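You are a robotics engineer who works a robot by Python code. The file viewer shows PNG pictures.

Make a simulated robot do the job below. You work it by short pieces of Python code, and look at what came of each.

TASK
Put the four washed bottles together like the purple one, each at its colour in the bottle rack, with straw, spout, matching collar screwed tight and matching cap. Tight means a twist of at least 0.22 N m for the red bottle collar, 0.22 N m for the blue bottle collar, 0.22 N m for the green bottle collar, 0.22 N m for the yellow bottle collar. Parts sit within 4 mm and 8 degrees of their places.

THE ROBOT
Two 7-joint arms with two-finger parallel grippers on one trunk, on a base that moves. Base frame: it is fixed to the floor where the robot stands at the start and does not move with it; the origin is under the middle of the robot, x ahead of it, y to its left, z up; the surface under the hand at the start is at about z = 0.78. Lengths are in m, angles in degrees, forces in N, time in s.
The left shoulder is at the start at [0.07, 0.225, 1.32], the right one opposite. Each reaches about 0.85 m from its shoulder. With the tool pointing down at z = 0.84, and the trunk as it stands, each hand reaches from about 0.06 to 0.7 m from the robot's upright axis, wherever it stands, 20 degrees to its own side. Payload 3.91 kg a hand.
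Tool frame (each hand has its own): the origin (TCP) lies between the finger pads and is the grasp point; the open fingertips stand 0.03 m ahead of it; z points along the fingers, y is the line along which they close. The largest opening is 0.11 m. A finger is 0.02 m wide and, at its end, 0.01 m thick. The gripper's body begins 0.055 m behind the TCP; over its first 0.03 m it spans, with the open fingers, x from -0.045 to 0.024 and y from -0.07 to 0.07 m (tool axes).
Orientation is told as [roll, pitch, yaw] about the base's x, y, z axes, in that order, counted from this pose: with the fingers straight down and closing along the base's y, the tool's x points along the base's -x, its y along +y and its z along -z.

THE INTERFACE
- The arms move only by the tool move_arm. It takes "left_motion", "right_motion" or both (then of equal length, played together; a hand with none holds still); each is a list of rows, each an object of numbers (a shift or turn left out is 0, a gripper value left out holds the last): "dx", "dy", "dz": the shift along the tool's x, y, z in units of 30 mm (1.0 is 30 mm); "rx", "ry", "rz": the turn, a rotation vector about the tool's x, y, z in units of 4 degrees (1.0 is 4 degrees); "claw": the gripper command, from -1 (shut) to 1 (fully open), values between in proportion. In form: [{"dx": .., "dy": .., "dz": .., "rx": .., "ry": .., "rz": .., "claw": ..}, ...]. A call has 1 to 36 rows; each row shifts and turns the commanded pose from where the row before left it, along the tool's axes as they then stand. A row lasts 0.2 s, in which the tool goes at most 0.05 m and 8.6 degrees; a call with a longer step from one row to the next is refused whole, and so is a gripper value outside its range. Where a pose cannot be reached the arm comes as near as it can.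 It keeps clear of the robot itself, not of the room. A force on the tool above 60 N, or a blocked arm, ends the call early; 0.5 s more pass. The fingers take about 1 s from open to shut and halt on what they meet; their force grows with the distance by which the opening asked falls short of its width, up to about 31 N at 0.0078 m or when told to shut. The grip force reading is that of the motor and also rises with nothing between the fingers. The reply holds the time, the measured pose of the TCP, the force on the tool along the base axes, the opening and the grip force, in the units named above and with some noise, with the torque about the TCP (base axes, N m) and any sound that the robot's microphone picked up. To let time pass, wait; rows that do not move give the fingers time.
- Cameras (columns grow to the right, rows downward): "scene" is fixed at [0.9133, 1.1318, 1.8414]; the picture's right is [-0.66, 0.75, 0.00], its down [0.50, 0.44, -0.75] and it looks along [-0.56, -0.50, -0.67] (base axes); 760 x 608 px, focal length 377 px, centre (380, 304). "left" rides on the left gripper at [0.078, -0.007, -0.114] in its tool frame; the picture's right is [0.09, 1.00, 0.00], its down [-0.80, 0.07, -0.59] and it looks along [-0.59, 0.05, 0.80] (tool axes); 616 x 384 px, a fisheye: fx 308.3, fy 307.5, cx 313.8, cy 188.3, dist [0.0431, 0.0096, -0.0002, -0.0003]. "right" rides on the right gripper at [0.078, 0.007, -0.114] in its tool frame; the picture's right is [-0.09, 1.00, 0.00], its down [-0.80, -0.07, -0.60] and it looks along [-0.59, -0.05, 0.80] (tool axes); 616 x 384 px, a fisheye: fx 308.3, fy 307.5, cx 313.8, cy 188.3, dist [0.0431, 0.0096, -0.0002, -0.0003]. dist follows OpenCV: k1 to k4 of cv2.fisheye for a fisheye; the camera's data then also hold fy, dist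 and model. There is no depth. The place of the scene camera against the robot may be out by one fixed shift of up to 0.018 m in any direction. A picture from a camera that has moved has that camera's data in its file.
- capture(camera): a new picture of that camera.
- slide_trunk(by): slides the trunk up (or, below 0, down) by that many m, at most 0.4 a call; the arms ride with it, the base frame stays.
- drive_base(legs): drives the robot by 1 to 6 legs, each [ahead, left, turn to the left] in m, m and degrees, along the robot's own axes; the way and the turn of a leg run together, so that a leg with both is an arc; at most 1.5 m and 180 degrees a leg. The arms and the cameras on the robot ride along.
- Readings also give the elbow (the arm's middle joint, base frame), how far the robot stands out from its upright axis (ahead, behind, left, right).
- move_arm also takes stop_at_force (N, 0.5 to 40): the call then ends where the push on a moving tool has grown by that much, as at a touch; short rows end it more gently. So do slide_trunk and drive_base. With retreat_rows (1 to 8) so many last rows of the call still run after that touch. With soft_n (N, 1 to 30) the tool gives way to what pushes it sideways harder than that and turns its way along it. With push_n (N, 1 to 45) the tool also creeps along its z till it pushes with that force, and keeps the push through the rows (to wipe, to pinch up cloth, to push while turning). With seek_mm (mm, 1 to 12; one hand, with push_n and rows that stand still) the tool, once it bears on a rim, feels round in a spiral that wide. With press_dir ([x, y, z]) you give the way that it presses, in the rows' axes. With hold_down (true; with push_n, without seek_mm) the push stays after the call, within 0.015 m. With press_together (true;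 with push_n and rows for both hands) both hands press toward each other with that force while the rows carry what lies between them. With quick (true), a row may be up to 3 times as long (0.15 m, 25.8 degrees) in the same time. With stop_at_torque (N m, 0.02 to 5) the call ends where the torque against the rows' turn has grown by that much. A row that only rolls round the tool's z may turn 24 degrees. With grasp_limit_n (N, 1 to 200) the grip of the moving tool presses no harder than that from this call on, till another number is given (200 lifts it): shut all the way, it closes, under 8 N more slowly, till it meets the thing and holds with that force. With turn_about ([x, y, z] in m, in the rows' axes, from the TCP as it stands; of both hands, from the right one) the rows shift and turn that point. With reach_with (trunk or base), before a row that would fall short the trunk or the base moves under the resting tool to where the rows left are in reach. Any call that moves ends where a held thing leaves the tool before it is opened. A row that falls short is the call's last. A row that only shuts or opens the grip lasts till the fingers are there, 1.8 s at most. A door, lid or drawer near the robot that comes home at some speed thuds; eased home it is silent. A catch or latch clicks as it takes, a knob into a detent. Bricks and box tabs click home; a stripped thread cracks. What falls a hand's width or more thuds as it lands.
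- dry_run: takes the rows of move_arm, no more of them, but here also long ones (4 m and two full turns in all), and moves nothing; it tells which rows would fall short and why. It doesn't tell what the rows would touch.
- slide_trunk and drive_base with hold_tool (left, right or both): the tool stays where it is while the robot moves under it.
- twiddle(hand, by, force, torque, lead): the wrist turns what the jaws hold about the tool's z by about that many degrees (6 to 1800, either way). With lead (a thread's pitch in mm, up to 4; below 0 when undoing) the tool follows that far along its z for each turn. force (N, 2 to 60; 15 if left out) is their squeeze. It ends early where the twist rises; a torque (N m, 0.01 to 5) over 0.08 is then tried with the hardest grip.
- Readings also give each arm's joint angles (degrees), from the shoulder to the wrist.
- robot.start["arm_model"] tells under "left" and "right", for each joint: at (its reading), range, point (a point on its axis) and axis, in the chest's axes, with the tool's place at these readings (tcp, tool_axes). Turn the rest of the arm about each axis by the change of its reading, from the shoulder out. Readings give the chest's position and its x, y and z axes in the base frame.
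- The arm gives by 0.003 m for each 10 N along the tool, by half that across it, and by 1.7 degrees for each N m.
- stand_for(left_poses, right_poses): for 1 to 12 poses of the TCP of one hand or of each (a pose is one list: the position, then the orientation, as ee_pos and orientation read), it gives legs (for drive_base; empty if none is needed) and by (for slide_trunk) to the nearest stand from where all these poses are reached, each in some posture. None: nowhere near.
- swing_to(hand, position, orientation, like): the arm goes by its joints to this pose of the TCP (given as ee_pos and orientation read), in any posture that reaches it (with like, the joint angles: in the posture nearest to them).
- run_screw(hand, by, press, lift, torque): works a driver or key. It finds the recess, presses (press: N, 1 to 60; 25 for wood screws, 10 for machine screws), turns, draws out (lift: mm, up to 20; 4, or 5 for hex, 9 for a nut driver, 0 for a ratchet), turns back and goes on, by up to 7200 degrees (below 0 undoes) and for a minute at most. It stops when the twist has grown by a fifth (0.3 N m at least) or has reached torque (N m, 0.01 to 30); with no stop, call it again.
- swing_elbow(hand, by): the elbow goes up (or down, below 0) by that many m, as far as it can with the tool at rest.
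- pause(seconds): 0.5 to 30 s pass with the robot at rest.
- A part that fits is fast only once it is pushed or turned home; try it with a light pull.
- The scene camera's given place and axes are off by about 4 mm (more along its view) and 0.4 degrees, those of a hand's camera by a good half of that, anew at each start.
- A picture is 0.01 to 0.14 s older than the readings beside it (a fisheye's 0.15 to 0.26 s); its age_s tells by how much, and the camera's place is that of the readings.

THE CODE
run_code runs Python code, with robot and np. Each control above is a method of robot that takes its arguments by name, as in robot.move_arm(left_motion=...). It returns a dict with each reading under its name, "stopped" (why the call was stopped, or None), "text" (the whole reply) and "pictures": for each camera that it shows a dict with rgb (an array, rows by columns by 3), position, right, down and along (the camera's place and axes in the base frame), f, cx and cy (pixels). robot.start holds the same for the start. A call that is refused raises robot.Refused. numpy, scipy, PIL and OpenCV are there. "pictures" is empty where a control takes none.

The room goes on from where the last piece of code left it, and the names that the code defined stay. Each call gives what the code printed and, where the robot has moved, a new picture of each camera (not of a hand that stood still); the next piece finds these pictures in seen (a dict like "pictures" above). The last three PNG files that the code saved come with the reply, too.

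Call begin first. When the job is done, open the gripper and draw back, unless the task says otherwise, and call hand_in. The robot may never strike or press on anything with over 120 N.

Request:
begin()

```text
The code runs in /workdir/runs/start0.
time_s: 0.0
left_ee_pos: [0.3966, 0.4273, 1.0172]
left_orientation: [-0.1, 0.1, 0.0]
left_wrist_force: [0.1, -0.5, 0.0]
left_torque: [0.0, -0.01, 0.04]
left_grip_width: 0.1099
left_gripper_force: 0.1
left_joint angles: [-32.5, 108.9, 13.5, 108.9, -65.6, 8.5, 118.3]
left_elbow: [0.1387, 0.5052, 1.3951]
right_ee_pos: [0.4583, -0.2506, 1.1476]
right_orientation: [-0.1, 0.1, -0.1]
right_wrist_force: [-0.2, 0.0, -0.2]
right_torque: [-0.02, 0.01, 0.01]
right_grip_width: 0.1101
right_gripper_force: 0.2
right_joint angles: [-38.9, 136.9, 40.8, 111.4, -68.0, 28.7, 148.2]
right_elbow: [0.2263, -0.4174, 1.489]
trunk travel left (down, up): [-0.815, 0.125]
robot x, y, heading: [0.0001, 0.0004, -0.1]
stands out: [0.509, 0.265, 0.582, 0.5]
chest position: [0.0046, -0.0005, 1.3208]
chest axes: [[1.0, 0.0, -0.0035], [0.0, 1.0, -0.0008], [0.0035, 0.0008, 1.0]]
at 0 s; pictures: scene, right, left
```

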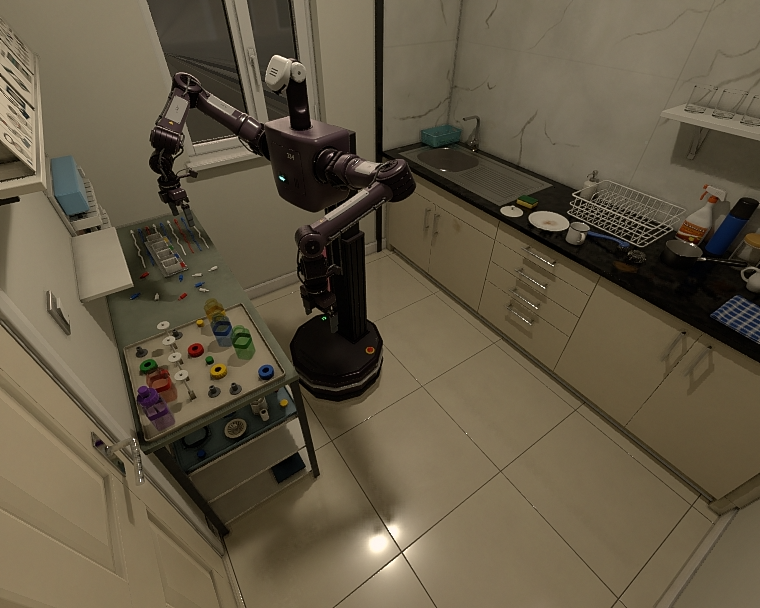

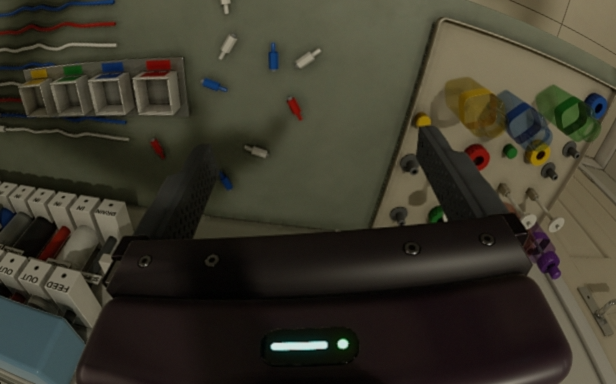

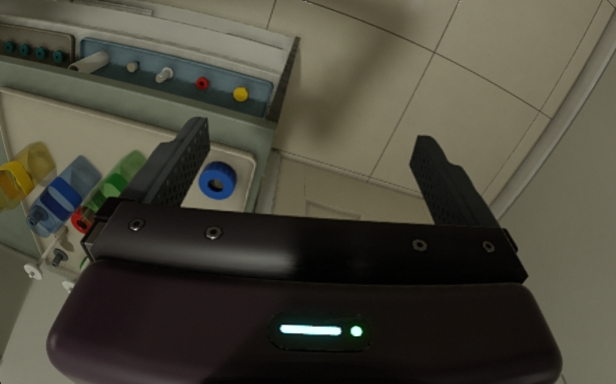

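```python
import cv2, json
from PIL import Image
S=robot.start
print(S.keys())
for k,v in S['pictures'].items():
    print(k,{a:(b if a!='rgb' else b.shape) for a,b in v.items()})
print(json.dumps(S['arm_model'],default=str)[:3000])
def crop(p,x0,y0,x1,y1,s,name):
    im=Image.fromarray(p['rgb'][y0:y1,x0:x1]).resize((int((x1-x0)*s),int((y1-y0)*s)),Image.LANCZOS); im.save(name)
crop(S['pictures']['scene'],110,280,310,480,5,'a.png')
crop(S['pictures']['right'],376,10,616,290,4,'b.png')
```

```text
dict_keys(['stopped', 'text', 'time_s', 'left_ee_pos', 'left_orientation', 'left_wrist_force', 'left_torque', 'left_grip_width', 'left_gripper_force', 'left_joint angles', 'left_elbow', 'right_ee_pos', 'right_orientation', 'right_wrist_force', 'right_torque', 'right_grip_width', 'right_gripper_force', 'right_joint angles', 'right_elbow', 'trunk travel left (down, up)', 'robot x, y, heading', 'stands out', 'chest position', 'chest axes', 'pictures', 'arm_model'])
scene {'position': array([0.9133, 1.1318, 1.8414]), 'right': array([-0.6637,  0.748 ,  0.    ]), 'down': array([ 0.4982,  0.4421, -0.7458]), 'along': array([-0.5579, -0.4951, -0.6661]), 'f': 376.8, 'cx': 380.0, 'cy': 304.0, 'age_s': 0.022, 'rgb': (608, 760, 3)}
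right {'position': array([ 0.3814, -0.2434,  1.2602]), 'right': array([ 8.750e-02,  9.962e-01, -4.000e-04]), 'down': array([ 0.801 , -0.0701,  0.5946]), 'along': array([ 0.5923, -0.0523, -0.804 ]), 'f': 308.3, 'cx': 313.8, 'cy': 188.3, 'fy': 307.5, 'dist': array([ 0.0431,  0.0096, -0.0002, -0.0003]), 'model': 'fisheye', 'age_s': 0.194, 'rgb': (384, 616, 3)}
left {'position': array([0.3185, 0.4214, 1.1318]), 'right': array([-8.770e-02,  9.961e-01, -2.000e-04]), 'down': array([0.8017, 0.0706, 0.5935]), 'along': array([ 0.5912,  0.0519, -0.8049]), 'f': 308.3, 'cx': 313.8, 'cy': 188.3, 'fy': 307.5, 'dist': array([ 0.0431,  0.0096, -0.0002, -0.0003]), 'model': 'fisheye', 'age_s': 0.215, 'rgb': (384, 616, 3)}
{"left": {"at": [-32.52, 108.91, 13.49, 108.9, -65.57, 8.54, 118.32], "range": [[-66.0, 170.0], [-23.0, 147.0], [-147.0, 147.0], [2.0, 144.0], [-84.0, 84.0], [-115.0, 115.0], [-172.0, 172.0]], "point": [[0.0654, 0.154, 0.0005], [0.0654, 0.224, 0.0006], [0.081, 0.3091, 0.0253], [0.1362, 0.5062, 0.0763], [0.3829, 0.416, -0.0359], [0.3887, 0.4259, -0.11], [0.389, 0.4259, -0.165]], "axis": [[0.0, -1.0, -0.0008], [0.8451, 0.0004, -0.5346], [-0.1733, -0.9458, -0.2746], [-0.2946, 0.3159, -0.9019], [-0.4683, -0.8704, -0.1518], [-0.8803, 0.4745, -0.0048], [-0.0059, -0.0007, 1.0]], "slides": [false, false, false, false, false, false, false], "tcp": [0.3898, 0.426, -0.3], "tool_axes": [[-1.0, 0.0, -0.0059], [0.0, 1.0, 0.0007], [0.0059, 0.0007, -1.0]]}, "right": {"at": [-38.86, 136.92, 40.76, 111.41, -68.02, 28.74, 148.24], "range": [[-66.0, 170.0], [-23.0, 147.0], [-147.0, 147.0], [2.0, 144.0], [-84.0, 84.0], [-115.0, 115.0], [-172.0, 172.0]], "point": [[0.0654, -0.156, 0.0003], [0.0654, -0.226, 0.0003], [0.1065, -0.2875, 0.0515], [0.2197, -0.4215, 0.1687], [0.4179, -0.2331, 0.0861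], [0.449, -0.2521, 0.0205], [0.4493, -0.252, -0.0345]], "axis": [[0.0, -1.0, -0.0008], [-0.7809, -0.0005, 0.6247], [0.4563, -0.6834, 0.5699], [-0.1866, 0.5527, 0.8122], [0.7424, -0.4622, 0.4851], [0.5268, 0.85, 0.0036], [0.006, 0.0005, -1.0]], "slides": [false, false, false, false, false, false, false], "tcp": [0.4501, -0.252, -0.1695], "tool_axes": [[-1.0, 0.0005, -0.006], [0.0005, 1.0, 0.0005], [0.006, 0.0005, -1.0]]}}
at 0 s; pictures: a.png, b.png
```

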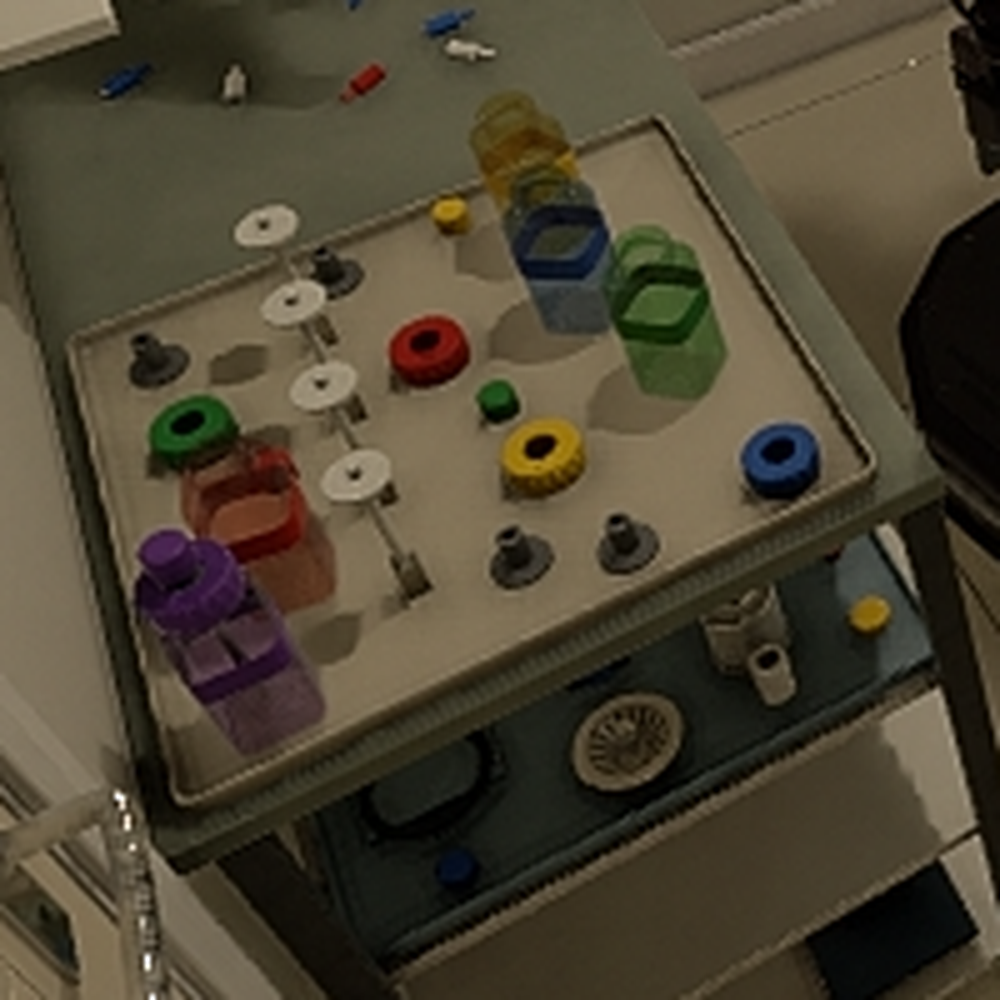

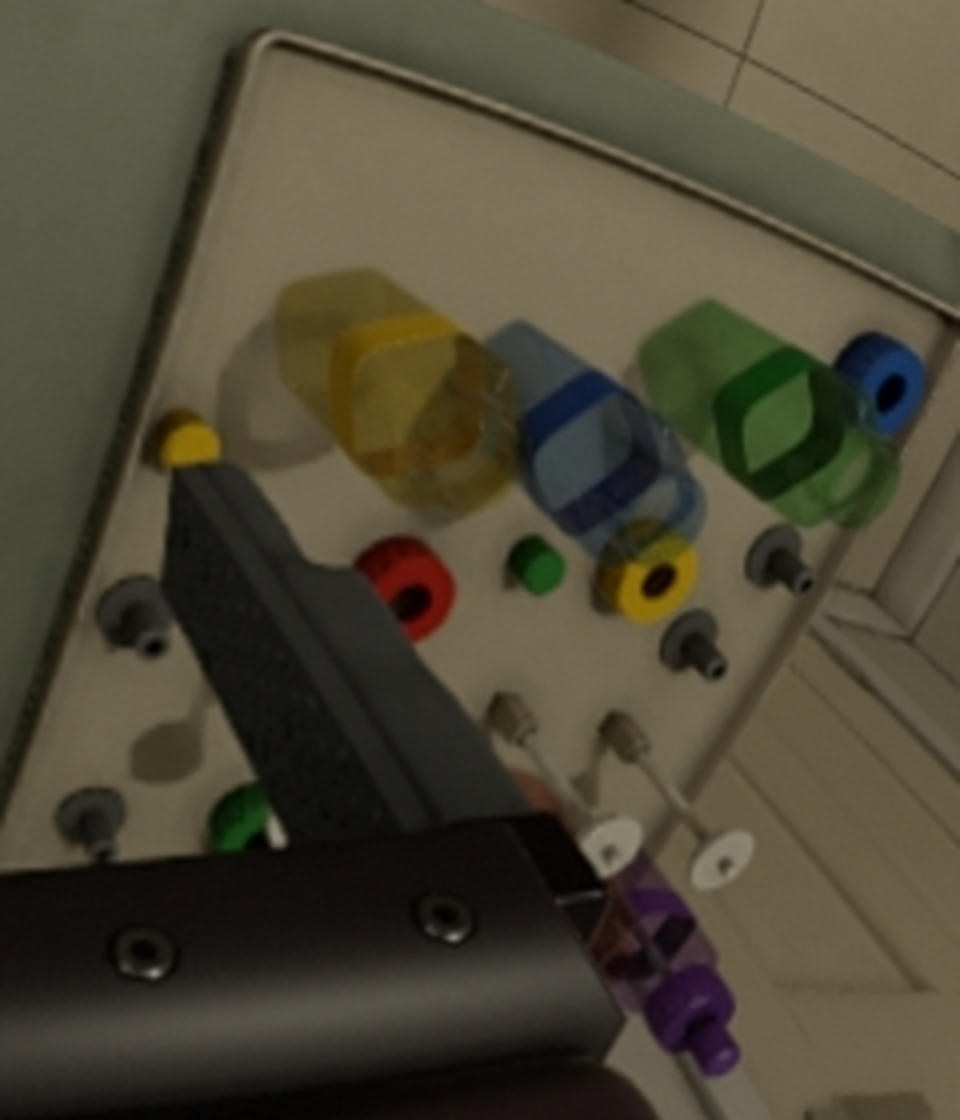

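```python
from scipy.spatial.transform import Rotation as Rot
import time
R0=np.diag([-1.,1,-1])
def rpy2R(o): return Rot.from_euler('xyz',o,degrees=True).as_matrix()@R0
def R2rpy(R): return Rot.from_matrix(R@R0.T).as_euler('xyz',degrees=True)
def camR(p):
    M=np.array([p['right'],p['down'],p['along']],float)
    u,s,vt=np.linalg.svd(M); return u@vt
def ray(p,u,v):
    x=(u-p['cx'])/p['f']; y=(v-p['cy'])/p.get('fy',p['f'])
    if p.get('model')=='fisheye':
        td=np.hypot(x,y); k=p['dist']; t=td
        for i in range(20):
            t=td/(1+k[0]*t**2+k[1]*t**4+k[2]*t**6+k[3]*t**8)
        s=np.sin(t)/td if td>1e-9 else 1
        d=np.array([x*s,y*s,np.cos(t)])
    else:
        d=np.array([x,y,1.]); d/=np.linalg.norm(d)
    return camR(p).T@d
def proj(p,X):
    X=np.atleast_2d(np.array(X,float)); c=(X-p['position'])@camR(p).T
    if p.get('model')=='fisheye':
        r=np.hypot(c[:,0],c[:,1]); t=np.arctan2(r,c[:,2]); k=p['dist']
        td=t*(1+k[0]*t**2+k[1]*t**4+k[2]*t**6+k[3]*t**8); s=td/np.maximum(r,1e-12)
        o=np.c_[p['cx']+p['f']*c[:,0]*s,p['cy']+p['fy']*c[:,1]*s]
    else: o=np.c_[p['cx']+p['f']*c[:,0]/c[:,2],p['cy']+p['f']*c[:,1]/c[:,2]]
    return o if len(o)>1 else o[0]
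def onz(p,u,v,z):
    d=ray(p,u,v); return p['position']+d*(z-p['position'][2])/d[2]
def tri(obs):
    A=np.zeros((3,3));b=np.zeros(3)
    for p,u,v in obs:
        d=ray(p,u,v);M=np.eye(3)-np.outer(d,d);A+=M;b+=M@p['position']
    X=np.linalg.solve(A,b)
    return X,[np.round(proj(p,X)-[u,v],1) for p,u,v in obs]
np.set_printoptions(precision=4,suppress=True,linewidth=160)
sc=S['pictures']['scene'];rp=S['pictures']['right'];lp=S['pictures']['left']
def a(u,v): return (sc,110+u/5-.5,280+v/5-.5)
def b(u,v): return (rp,376+u/4-.5,10+v/4-.5)
for n,o in dict(ycap=[a(451,210),b(190,443)],redcol=[a(427,341),b(410,597)],yelcol=[a(541,447),b(658,579)],bluecol=[a(778,452),b(890,393),(lp,217,184)],gcap=[a(497,394),b(540,570)],straw=[a(356,474),b(722,858)],straw2=[a(321,384),b(610,850)],purple=[a(165,548),b(716,1055)],corner=[a(657,120),b(270,35)]).items():
    print(n,*tri(o))
for uv in [(72,343),(180,798),(872,468)]: print(onz(*a(*uv),0.79))
for uv in [(158,67),(112,69),(74,72),(39,74)]: print(onz(rp,*uv,0.83))
crop(sc,90,190,250,320,6,'a.png')
crop(rp,0,0,260,300,4,'b.png')
crop(lp,0,0,320,300,3.4,'c.png')
```

```text
ycap [ 0.5922 -0.0858  0.8142] [array([ 1. , -0.1]), array([-0.9,  2. ])]
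redcol [0.6726 0.0297 0.8159] [array([ 1.4, -0.1]), array([-1.1,  2.2])]
yelcol [0.6697 0.1747 0.8133] [array([ 1. , -0.2]), array([-0.8,  1.4])]
bluecol [0.5656 0.3045 0.808 ] [array([1.7, 1.7]), array([ 0.7, -0.2]), array([-6. ,  2.6])]
gcap [0.6643 0.104  0.8084] [array([ 0.9, -0.1]), array([-0.7,  1.3])]
straw [0.7768 0.1975 0.9061] [array([ 2. , -0.1]), array([-1.3,  2.5])]
straw2 [0.7572 0.116  0.9096] [array([2.1, 0. ]), array([-1.4,  2.8])]
purple [0.8797 0.2164 0.9537] [array([2.8, 0.2]), array([-1.4,  2.9])]
corner [ 0.4273 -0.0628  0.8117] [array([ 0.2, -0.1]), array([-0.2,  0.4])]
[ 0.8457 -0.1963  0.79  ]
[0.9514 0.2285 0.79  ]
[0.5241 0.3399 0.79  ]
[ 0.455  -0.4817  0.83  ]
[ 0.4409 -0.5633  0.83  ]
[ 0.4278 -0.6414  0.83  ]
[ 0.4108 -0.7241  0.83  ]
at 0 s; pictures: a.png, b.png, c.png
```

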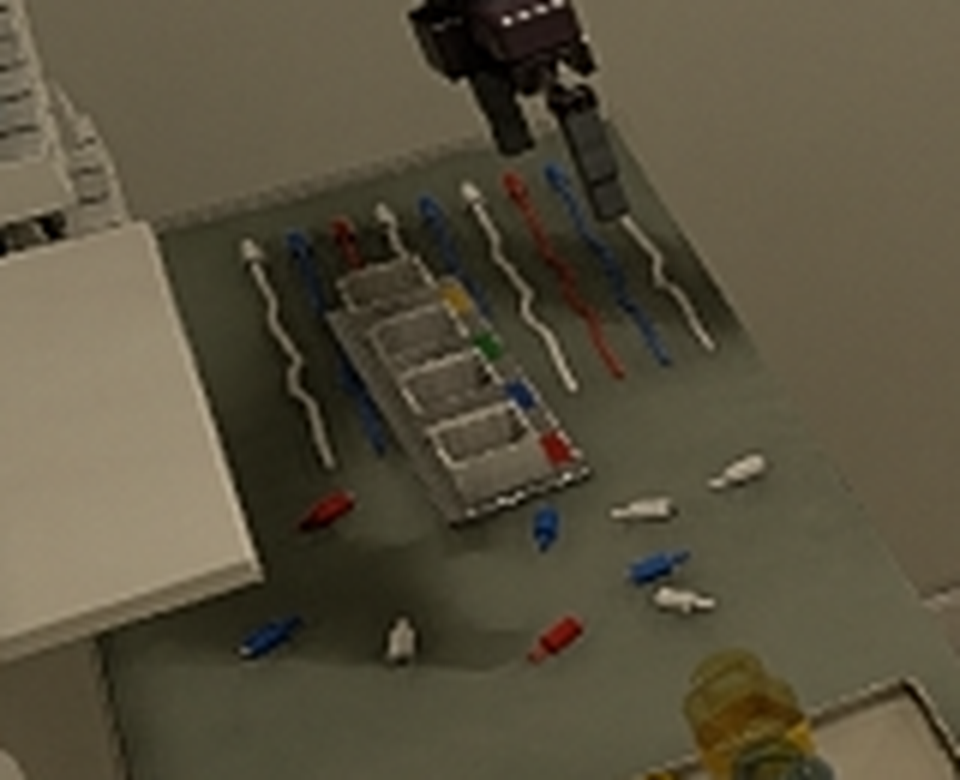

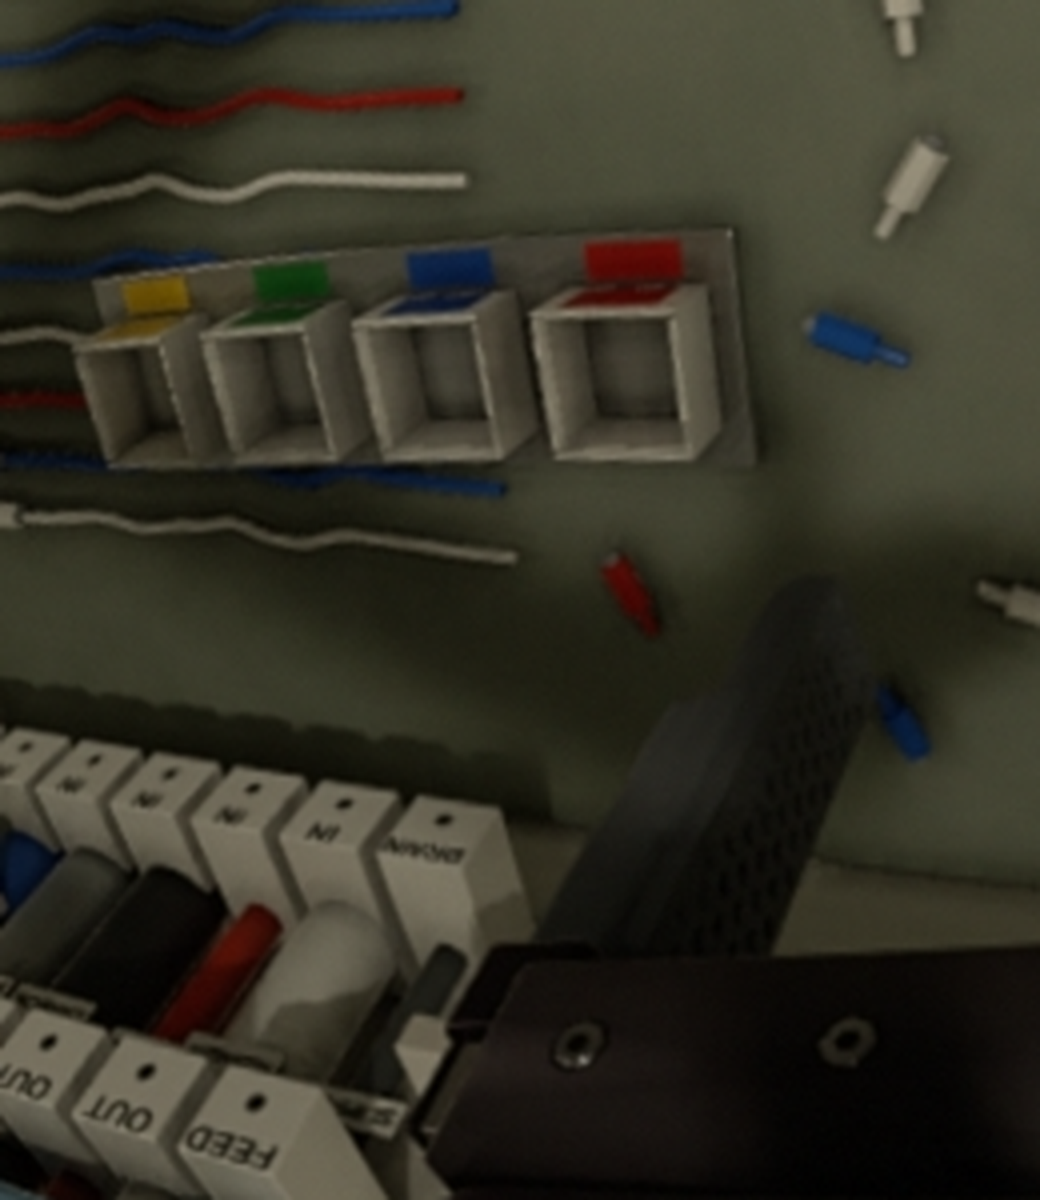

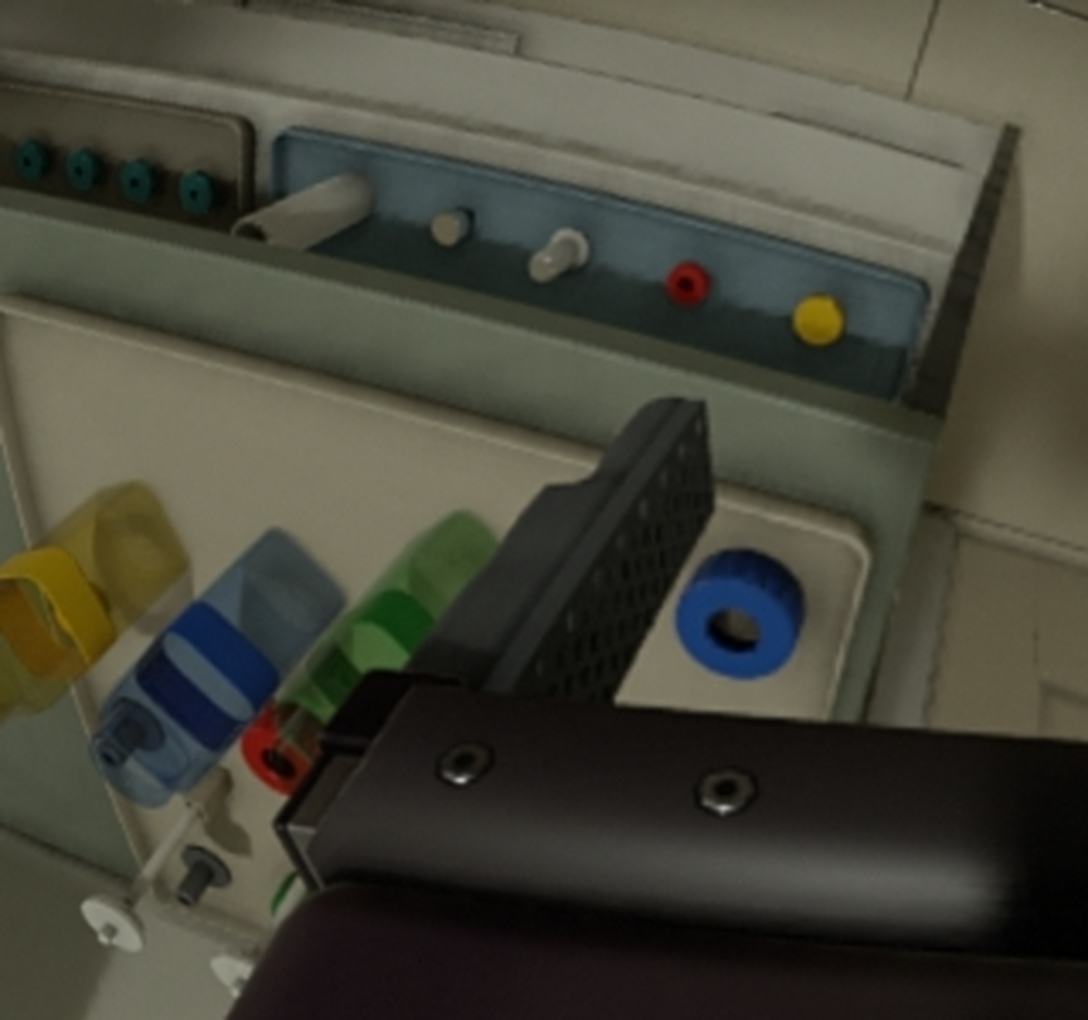

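```python
from scipy.spatial.transform import Slerp
ST={'last':S}
LOG=[]
def upd(r):
    ST['last']=r; return r
def pose(h,r=None):
    r=r or ST['last']
    return np.array(r[h+'_ee_pos'],float),rpy2R(r[h+'_orientation'])
def rows_between(p0,Ra,p1,Rb,step=0.03,astep=7.0,n=None,ease=True):
    d=np.linalg.norm(p1-p0); rv=Rot.from_matrix(Ra.T@Rb).as_rotvec(); ang=np.degrees(np.linalg.norm(rv))
    if n is None: n=max(1,int(np.ceil(max(d/step,ang/astep))))
    w=np.ones(n)
    if ease and n>=2:
        w=np.r_[0.5,np.ones(n-1),0.5]
    s=np.r_[0,np.cumsum(w)/w.sum()]
    rows=[];pp=p0;RR=Ra
    for t in s[1:]:
        p=p0+(p1-p0)*t; R=Ra@Rot.from_rotvec(rv*t).as_matrix()
        dd=RR.T@(p-pp)/0.03; rr=np.degrees(Rot.from_matrix(RR.T@R).as_rotvec())/4
        rows.append(dict(dx=float(dd[0]),dy=float(dd[1]),dz=float(dd[2]),rx=float(rr[0]),ry=float(rr[1]),rz=float(rr[2])))
        pp=p;RR=R
    return rows
def brief(r,h):
    print(f"t={r['time_s']} {h} pos={r[h+'_ee_pos']} ori={r[h+'_orientation']} F={r[h+'_wrist_force']} T={r[h+'_torque']} w={r[h+'_grip_width']} gf={r[h+'_gripper_force']} stop={r['stopped']}")
def mv(h,rows,**kw):
    r=None
    for i in range(0,len(rows),36):
        r=upd(robot.move_arm(**{h+'_motion':rows[i:i+36]},**kw))
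        if r['stopped']: break
    return r
def goto(h,p=None,o=None,step=0.03,astep=7,quiet=False,claw=None,**kw):
    p0,Ra=pose(h)
    p1=p0 if p is None else np.array(p,float)
    Rb=Ra if o is None else (rpy2R(o) if np.ndim(o)==1 else o)
    rows=rows_between(p0,Ra,p1,Rb,step,astep)
    if claw is not None: rows[0]['claw']=claw
    r=mv(h,rows,**kw)
    if not quiet or r['stopped']: brief(r,h)
    return r
def snap(cam,wait=True):
    if wait: upd(robot.pause(seconds=0.5))
    r=robot.capture(camera=cam)
    p=r['pictures'][cam]
    if cam in('left','right'):
        src=r if cam+'_ee_pos' in r else ST['last']
        p['tcp'],p['R']=pose(cam,src); p['hand']=cam
    LOG.append(p); p['id']=len(LOG)-1
    return p
def show(p,name='a.png',box=None,s=None,gain=1.0):
    H,W=p['rgb'].shape[:2]
    x0,y0,x1,y1=box or (0,0,W,H)
    s=s or min(1400/(x1-x0),1100/(y1-y0))
    im=np.clip(p['rgb'][y0:y1,x0:x1].astype(float)*gain,0,255).astype(np.uint8)
    Image.fromarray(im).resize((int((x1-x0)*s),int((y1-y0)*s)),Image.BICUBIC).save(name)
r=goto('left',[0.40,0.40,1.12],[0,0,-14])
r=goto('left',[0.50,0.17,1.12],[0,0,-14])
print(r['text'])
P1=snap('left'); print(P1['position'],P1['tcp'])
show(P1,'a.png',(0,0,616,260),2.5,1.4)
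```

```text
t=2.2 left pos=[0.3974, 0.3981, 1.1216] ori=[0.2, -0.4, -13.7] F=[0.2, 0.8, 0.0] T=[0.0, 0.02, 0.0] w=0.1099 gf=0.0 stop=None
t=5.4 left pos=[0.4997, 0.1709, 1.1178] ori=[-0.2, 0.3, -14.2] F=[0.7, -0.1, -0.6] T=[-0.02, 0.01, -0.01] w=0.1099 gf=0.1 stop=None
time_s: 5.4
left_ee_pos: [0.4997, 0.1709, 1.1178]
left_orientation: [-0.2, 0.3, -14.2]
left_wrist_force: [0.7, -0.1, -0.6]
left_torque: [-0.02, 0.01, -0.01]
left_grip_width: 0.1099
left_gripper_force: 0.1
left_joint angles: [-59.0, 146.3, 59.2, 99.3, -73.6, 23.2, 137.8]
left_elbow: [0.2989, 0.3749, 1.4474]
right_ee_pos: [0.4589, -0.2518, 1.1482]
right_orientation: [0.0, 0.1, -0.1]
right_wrist_force: [0.4, 0.4, -0.2]
right_torque: [-0.01, 0.02, -0.05]
right_grip_width: 0.1101
right_gripper_force: 0.0
right_joint angles: [-38.8, 136.9, 40.7, 111.5, -68.1, 28.8, 148.2]
right_elbow: [0.2263, -0.4174, 1.489]
left joints allow a turn about the tool's z of: [310.0, -30.0]
trunk travel left (down, up): [-0.815, 0.125]
robot x, y, heading: [0.0001, 0.0004, -0.1]
stands out: [0.552, 0.265, 0.455, 0.501]
chest position: [0.0054, -0.0006, 1.3205]
chest axes: [[1.0, 0.0, -0.0042], [0.0, 1.0, 0.0003], [0.0042, -0.0003, 1.0]]
[0.4239 0.1849 1.2328] [0.4998 0.1709 1.1177]
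at 6 s; pictures: scene, left, a.png
```

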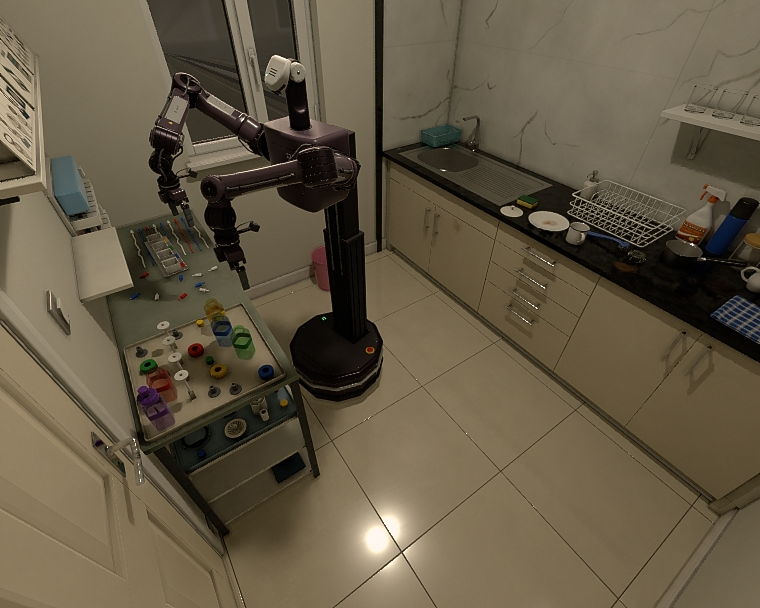

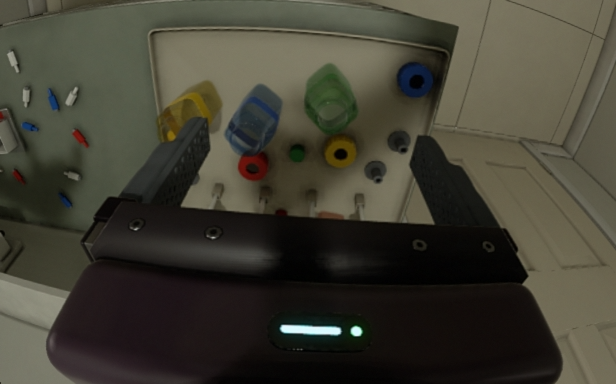

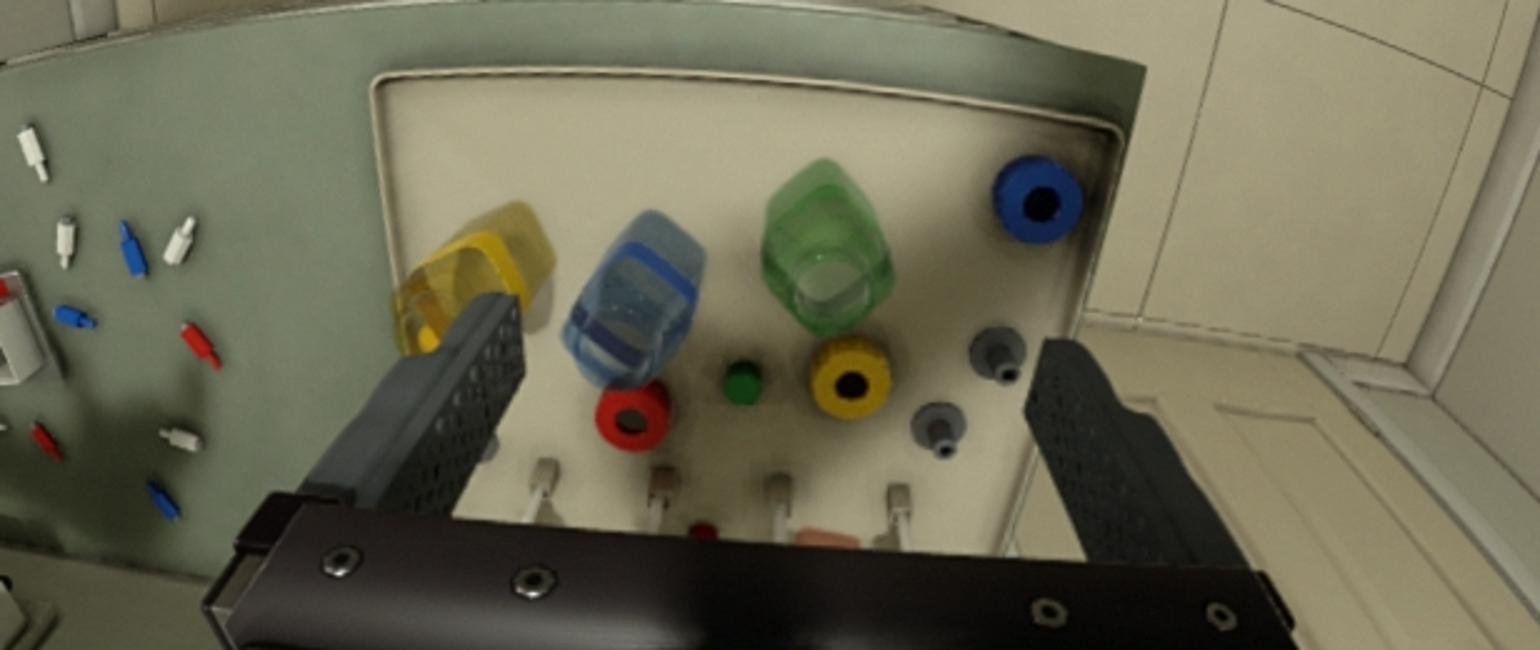

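```python
def q(p,u,v,s=2.5,x0=0,y0=0): return (p,x0+(u+.5)/s-.5,y0+(v+.5)/s-.5)
for uv in [(1145,66),(900,12),(400,8),(100,45),(1085,315)]: print('table',onz(*q(P1,*uv),0.78))
for uv in [(375,76),(1122,130),(700,72)]: print('tray',onz(*q(P1,*uv),0.795))
r=goto('left',[0.62,0.15,1.14],[0,0,-14])
P2=snap('left'); show(P2,'a.png',(0,0,616,260),2.5,1.4)
print(r['text'])
```

```text
table [0.4917 0.3862 0.78  ]
table [0.4508 0.2431 0.78  ]
table [ 0.387  -0.0357  0.78  ]
table [ 0.3257 -0.2679  0.78  ]
table [0.6533 0.3487 0.78  ]
tray [ 0.4211 -0.0565  0.795 ]
tray [0.5268 0.365  0.795 ]
tray [0.4662 0.1301 0.795 ]
t=6.7 left pos=[0.5145, 0.1689, 1.1218] ori=[-0.2, 0.4, -14.2] F=[0.1, 0.5, 0.0] T=[0.02, 0.01, 0.01] w=0.1099 gf=0.1 stop=None
time_s: 6.7
left_ee_pos: [0.5145, 0.1689, 1.1218]
left_orientation: [-0.2, 0.4, -14.2]
left_wrist_force: [0.1, 0.5, 0.0]
left_torque: [0.02, 0.01, 0.01]
left_grip_width: 0.1099
left_gripper_force: 0.1
left_joint angles: [-65.8, 146.4, 68.1, 93.4, -80.9, 19.7, 133.3]
left_elbow: [0.3095, 0.3766, 1.4223]
left hand out of reach, approached as far as the arm can: row 2 (row 2: joint 1, 2 at its end (1 is at the shoulder); short by 0.021 m and 0.0 degrees)
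right_ee_pos: [0.4585, -0.2519, 1.1484]
right_orientation: [0.0, 0.1, -0.1]
right_wrist_force: [0.0, 0.8, -0.5]
right_torque: [0.0, -0.01, 0.04]
right_grip_width: 0.1101
right_gripper_force: 0.0
right_joint angles: [-38.7, 136.8, 40.7, 111.6, -68.1, 28.7, 148.3]
right_elbow: [0.2253, -0.4204, 1.4877]
left joints allow a turn about the tool's z of: [300.0, -40.0]
trunk travel left (down, up): [-0.815, 0.125]
robot x, y, heading: [0.0001, 0.0004, -0.1]
stands out: [0.568, 0.265, 0.452, 0.502]
chest position: [0.0053, -0.0007, 1.3209]
chest axes: [[1.0, 0.0001, -0.0041], [-0.0001, 1.0, 0.0004], [0.0041, -0.0004, 1.0]]
at 7 s; pictures: scene, left, a.png
```

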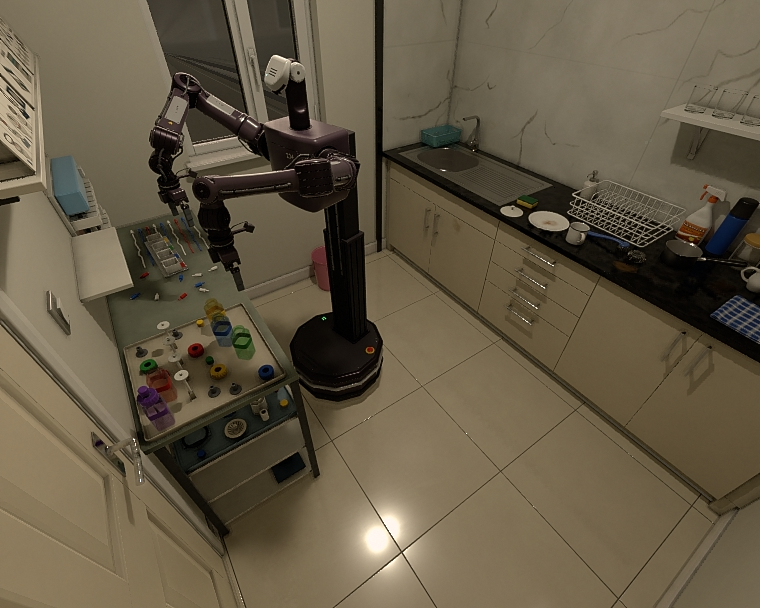

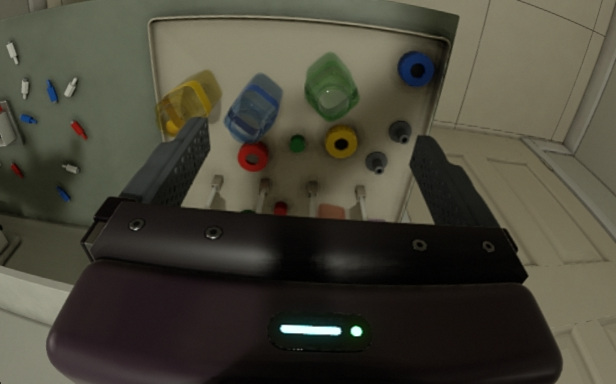

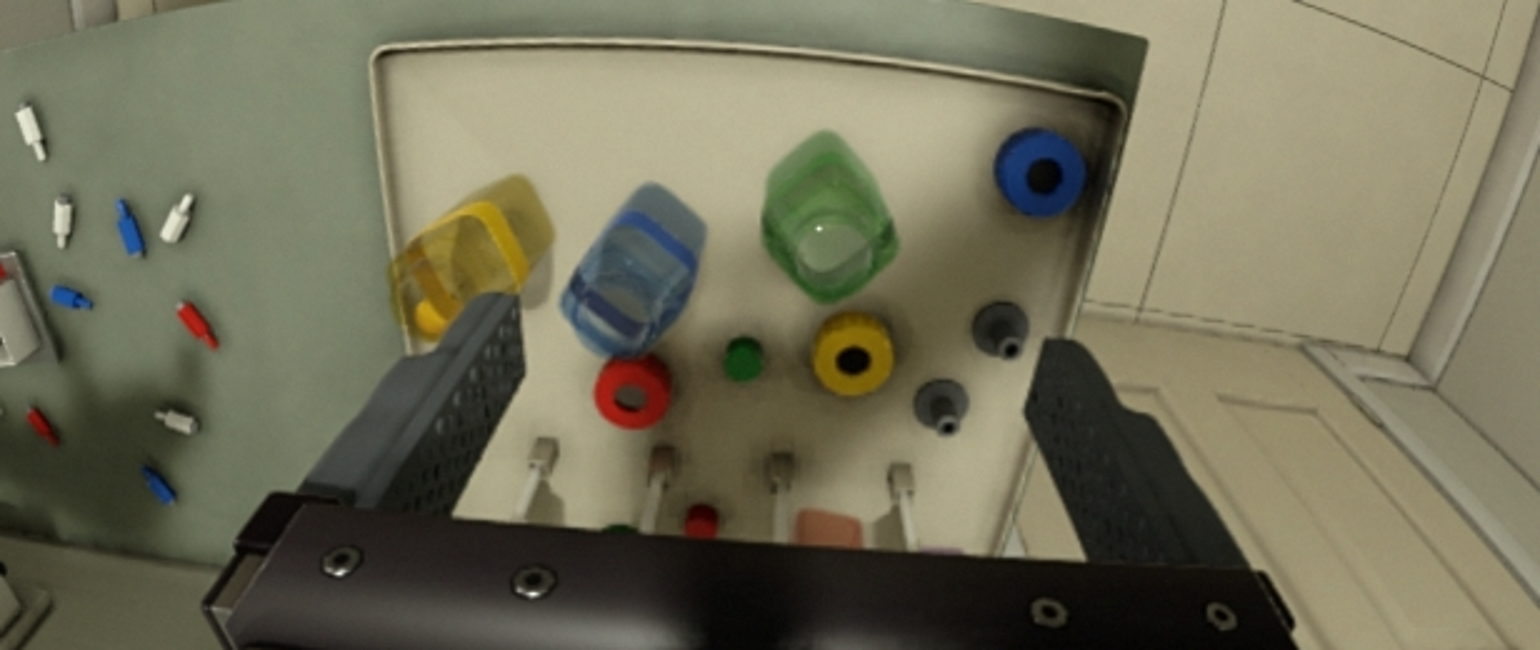

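```python
TH=-14.2
RT=Rot.from_euler('z',TH,degrees=True).as_matrix()
def T2B(p): return RT@np.array(p,float)
def B2T(p): return RT.T@np.array(p,float)
def onu(p,u,v,U):
    d=B2T(ray(p,u,v));o=B2T(p['position']); return o+d*(U-o[0])/d[0]
for uv in [(140,452),(112,330),(117,227),(198,214),(298,377)]: print('table',B2T(onz(sc,*uv,0.78)))
for U in (0.9,0.95):
  for uv in [(81,301),(72,237)]: print('shelf',U,onu(sc,*uv,U))
for z in (1.0,1.1,1.2):
  for uv in [(116,227),(133,283)]: print('shelf',z,B2T(onz(sc,*uv,z)))
r=upd(robot.slide_trunk(by=0.10)); print(r['stopped'])
r=upd(robot.drive_base(legs=[[0,0,TH+0.1],[0.06,0,0]],stop_at_force=15)); print(r['text'])
```

```text
table [0.8893 0.4817 0.78  ]
table [ 0.8956 -0.1264  0.78  ]
table [ 0.7756 -0.9967  0.78  ]
table [ 0.3697 -0.8974  0.78  ]
table [0.3892 0.4931 0.78  ]
shelf 0.9 [ 0.9    -0.0129  1.0162]
shelf 0.9 [ 0.9    -0.4857  1.0206]
shelf 0.95 [ 0.95   -0.2412  0.8751]
shelf 0.95 [ 0.95   -0.7948  0.8802]
shelf 1.0 [ 0.7444 -0.5187  1.    ]
shelf 1.0 [ 0.7449 -0.0477  1.    ]
shelf 1.1 [ 0.7282 -0.3     1.1   ]
shelf 1.1 [0.7286 0.115  1.1   ]
shelf 1.2 [ 0.7119 -0.0814  1.2   ]
shelf 1.2 [0.7123 0.2777 1.2   ]
None
time_s: 12.9
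left_ee_pos: [0.5996, 0.0244, 1.2205]
left_orientation: [-0.3, 0.4, -28.0]
left_wrist_force: [1.0, 0.0, 1.3]
left_torque: [0.03, 0.03, 0.02]
left_grip_width: 0.1099
left_gripper_force: 0.1
left_joint angles: [-65.9, 146.1, 68.7, 93.6, -81.3, 19.4, 133.4]
left_elbow: [0.4469, 0.2774, 1.5177]
right_ee_pos: [0.4428, -0.3694, 1.2472]
right_orientation: [-0.1, 0.1, -13.9]
right_wrist_force: [-0.4, 0.3, -0.1]
right_torque: [-0.02, 0.06, 0.02]
right_grip_width: 0.1101
right_gripper_force: 0.1
right_joint angles: [-38.4, 136.7, 40.8, 111.9, -68.3, 28.8, 148.4]
right_elbow: [0.1761, -0.475, 1.5886]
trunk travel left (down, up): [-0.914, 0.026]
robot x, y, heading: [0.0595, -0.0128, -13.8]
stands out: [0.569, 0.265, 0.453, 0.502]
chest position: [0.065, -0.0181, 1.4201]
chest axes: [[0.9707, -0.2401, -0.0054], [0.2401, 0.9707, 0.0003], [0.0051, -0.0016, 1.0]]
at 13 s; pictures: scene, right, left
```

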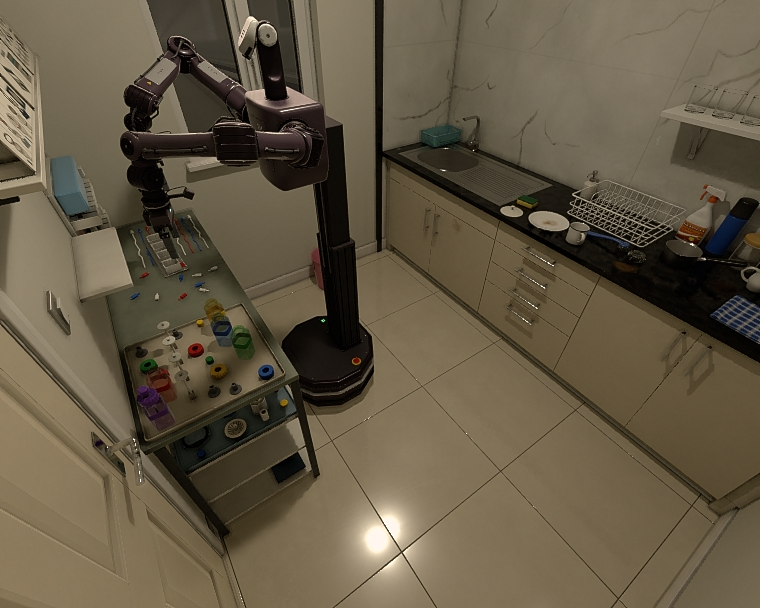

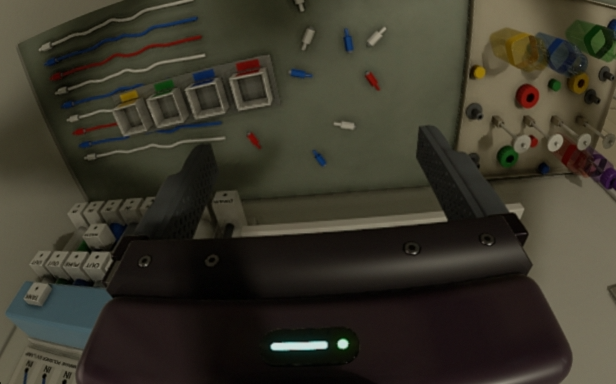

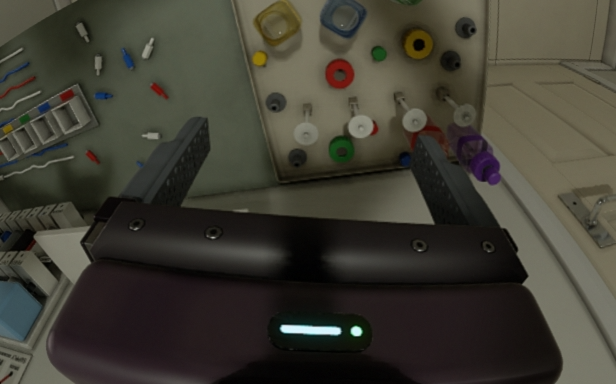

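```python
def pose(h,r=None):
    r=r or ST['last']
    return B2T(r[h+'_ee_pos']),RT.T@rpy2R(r[h+'_orientation'])
def brief(r,h):
    p,R=pose(h,r)
    print(f"t={r['time_s']} {h} p={p} o={np.round(R2rpy(R),1)} F={np.round(B2T(r[h+'_wrist_force']),1)} T={np.round(B2T(r[h+'_torque']),2)} w={r[h+'_grip_width']} gf={r[h+'_gripper_force']} stop={r['stopped']}")
    for l in r['text'].split('\n'):
        if ('reach' in l or 'sound' in l or 'hear' in l or 'microphone' in l) : print('   !!',l)
def conv(p):
    p=dict(p)
    for k in('position','right','down','along'): p[k]=B2T(p[k])
    return p
def settle(t=0.5): return upd(robot.pause(seconds=t))
def snap(cam,wait=True,n=1):
    if wait: settle()
    rs=[robot.capture(camera=cam) for i in range(n)]
    r=rs[-1]
    p=conv(r['pictures'][cam])
    if n>1:
        p['rgb']=np.mean([x['pictures'][cam]['rgb'] for x in rs],0).round().astype(np.uint8)
        for k in('position','right','down','along'): p[k]=B2T(np.mean([x['pictures'][cam][k] for x in rs],0))
    if cam in('left','right'):
        src=r if cam+'_ee_pos' in r else ST['last']
        p['tcp'],p['R']=pose(cam,src); p['hand']=cam; p['w']=src[cam+'_grip_width']
    LOG.append(p); p['id']=len(LOG)-1
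    return p
def joints(h): return ST['last'][h+'_joint angles']
settle()
V=[]
for p,o in [([0.60,0.27,1.10],[0,0,0]),([0.70,0.27,1.08],[0,0,0]),([0.70,0.15,1.05],[0,0,0])]:
    goto('left',p,o); print(joints('left'))
    V.append(snap('left'))
for v,n in zip(V,'abc'): show(v,n+'.png',(0,0,616,260),2.5,1.4); print(v['id'],v['tcp'])
```

```text
t=15.4 left p=[0.5994 0.2713 1.1005] o=[-0.1 -0.2 -0.1] F=[ 0.2  0.6 -0.4] T=[-0.02 -0.01 -0.01] w=0.1099 gf=0.0 stop=None
[-65.6, 145.5, 39.5, 88.0, -54.2, 20.8, 140.9]
t=17.2 left p=[0.6038 0.2721 1.0987] o=[ 0.  -0.2 -0.2] F=[ 0.2 -0.5  0.6] T=[ 0.02 -0.   -0.01] w=0.1099 gf=0.0 stop=None
   !! left hand out of reach, approached as far as the arm can: row 1 (row 1: joint 1, 2 at its end (1 is at the shoulder); short by 0.008 m and 0.0 degrees)
[-65.9, 145.9, 39.5, 87.1, -54.2, 21.2, 140.6]
t=18.3 left p=[0.605  0.2712 1.0993] o=[-0.4 -0.5  0.1] F=[ 0.4  0.4 -0.2] T=[-0.02  0.    0.  ] w=0.1099 gf=0.1 stop=None
   !! left hand out of reach, approached as far as the arm can: row 1 (row 1: joint 1, 2 at its end (1 is at the shoulder); short by 0.012 m and 0.0 degrees)
[-65.9, 145.8, 39.7, 87.3, -53.8, 20.9, 140.8]
2 [0.5998 0.2713 1.1003]
3 [0.6036 0.2725 1.0986]
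4 [0.6049 0.2713 1.0993]
at 19 s; pictures: scene, left, a.png, b.png, c.png
```

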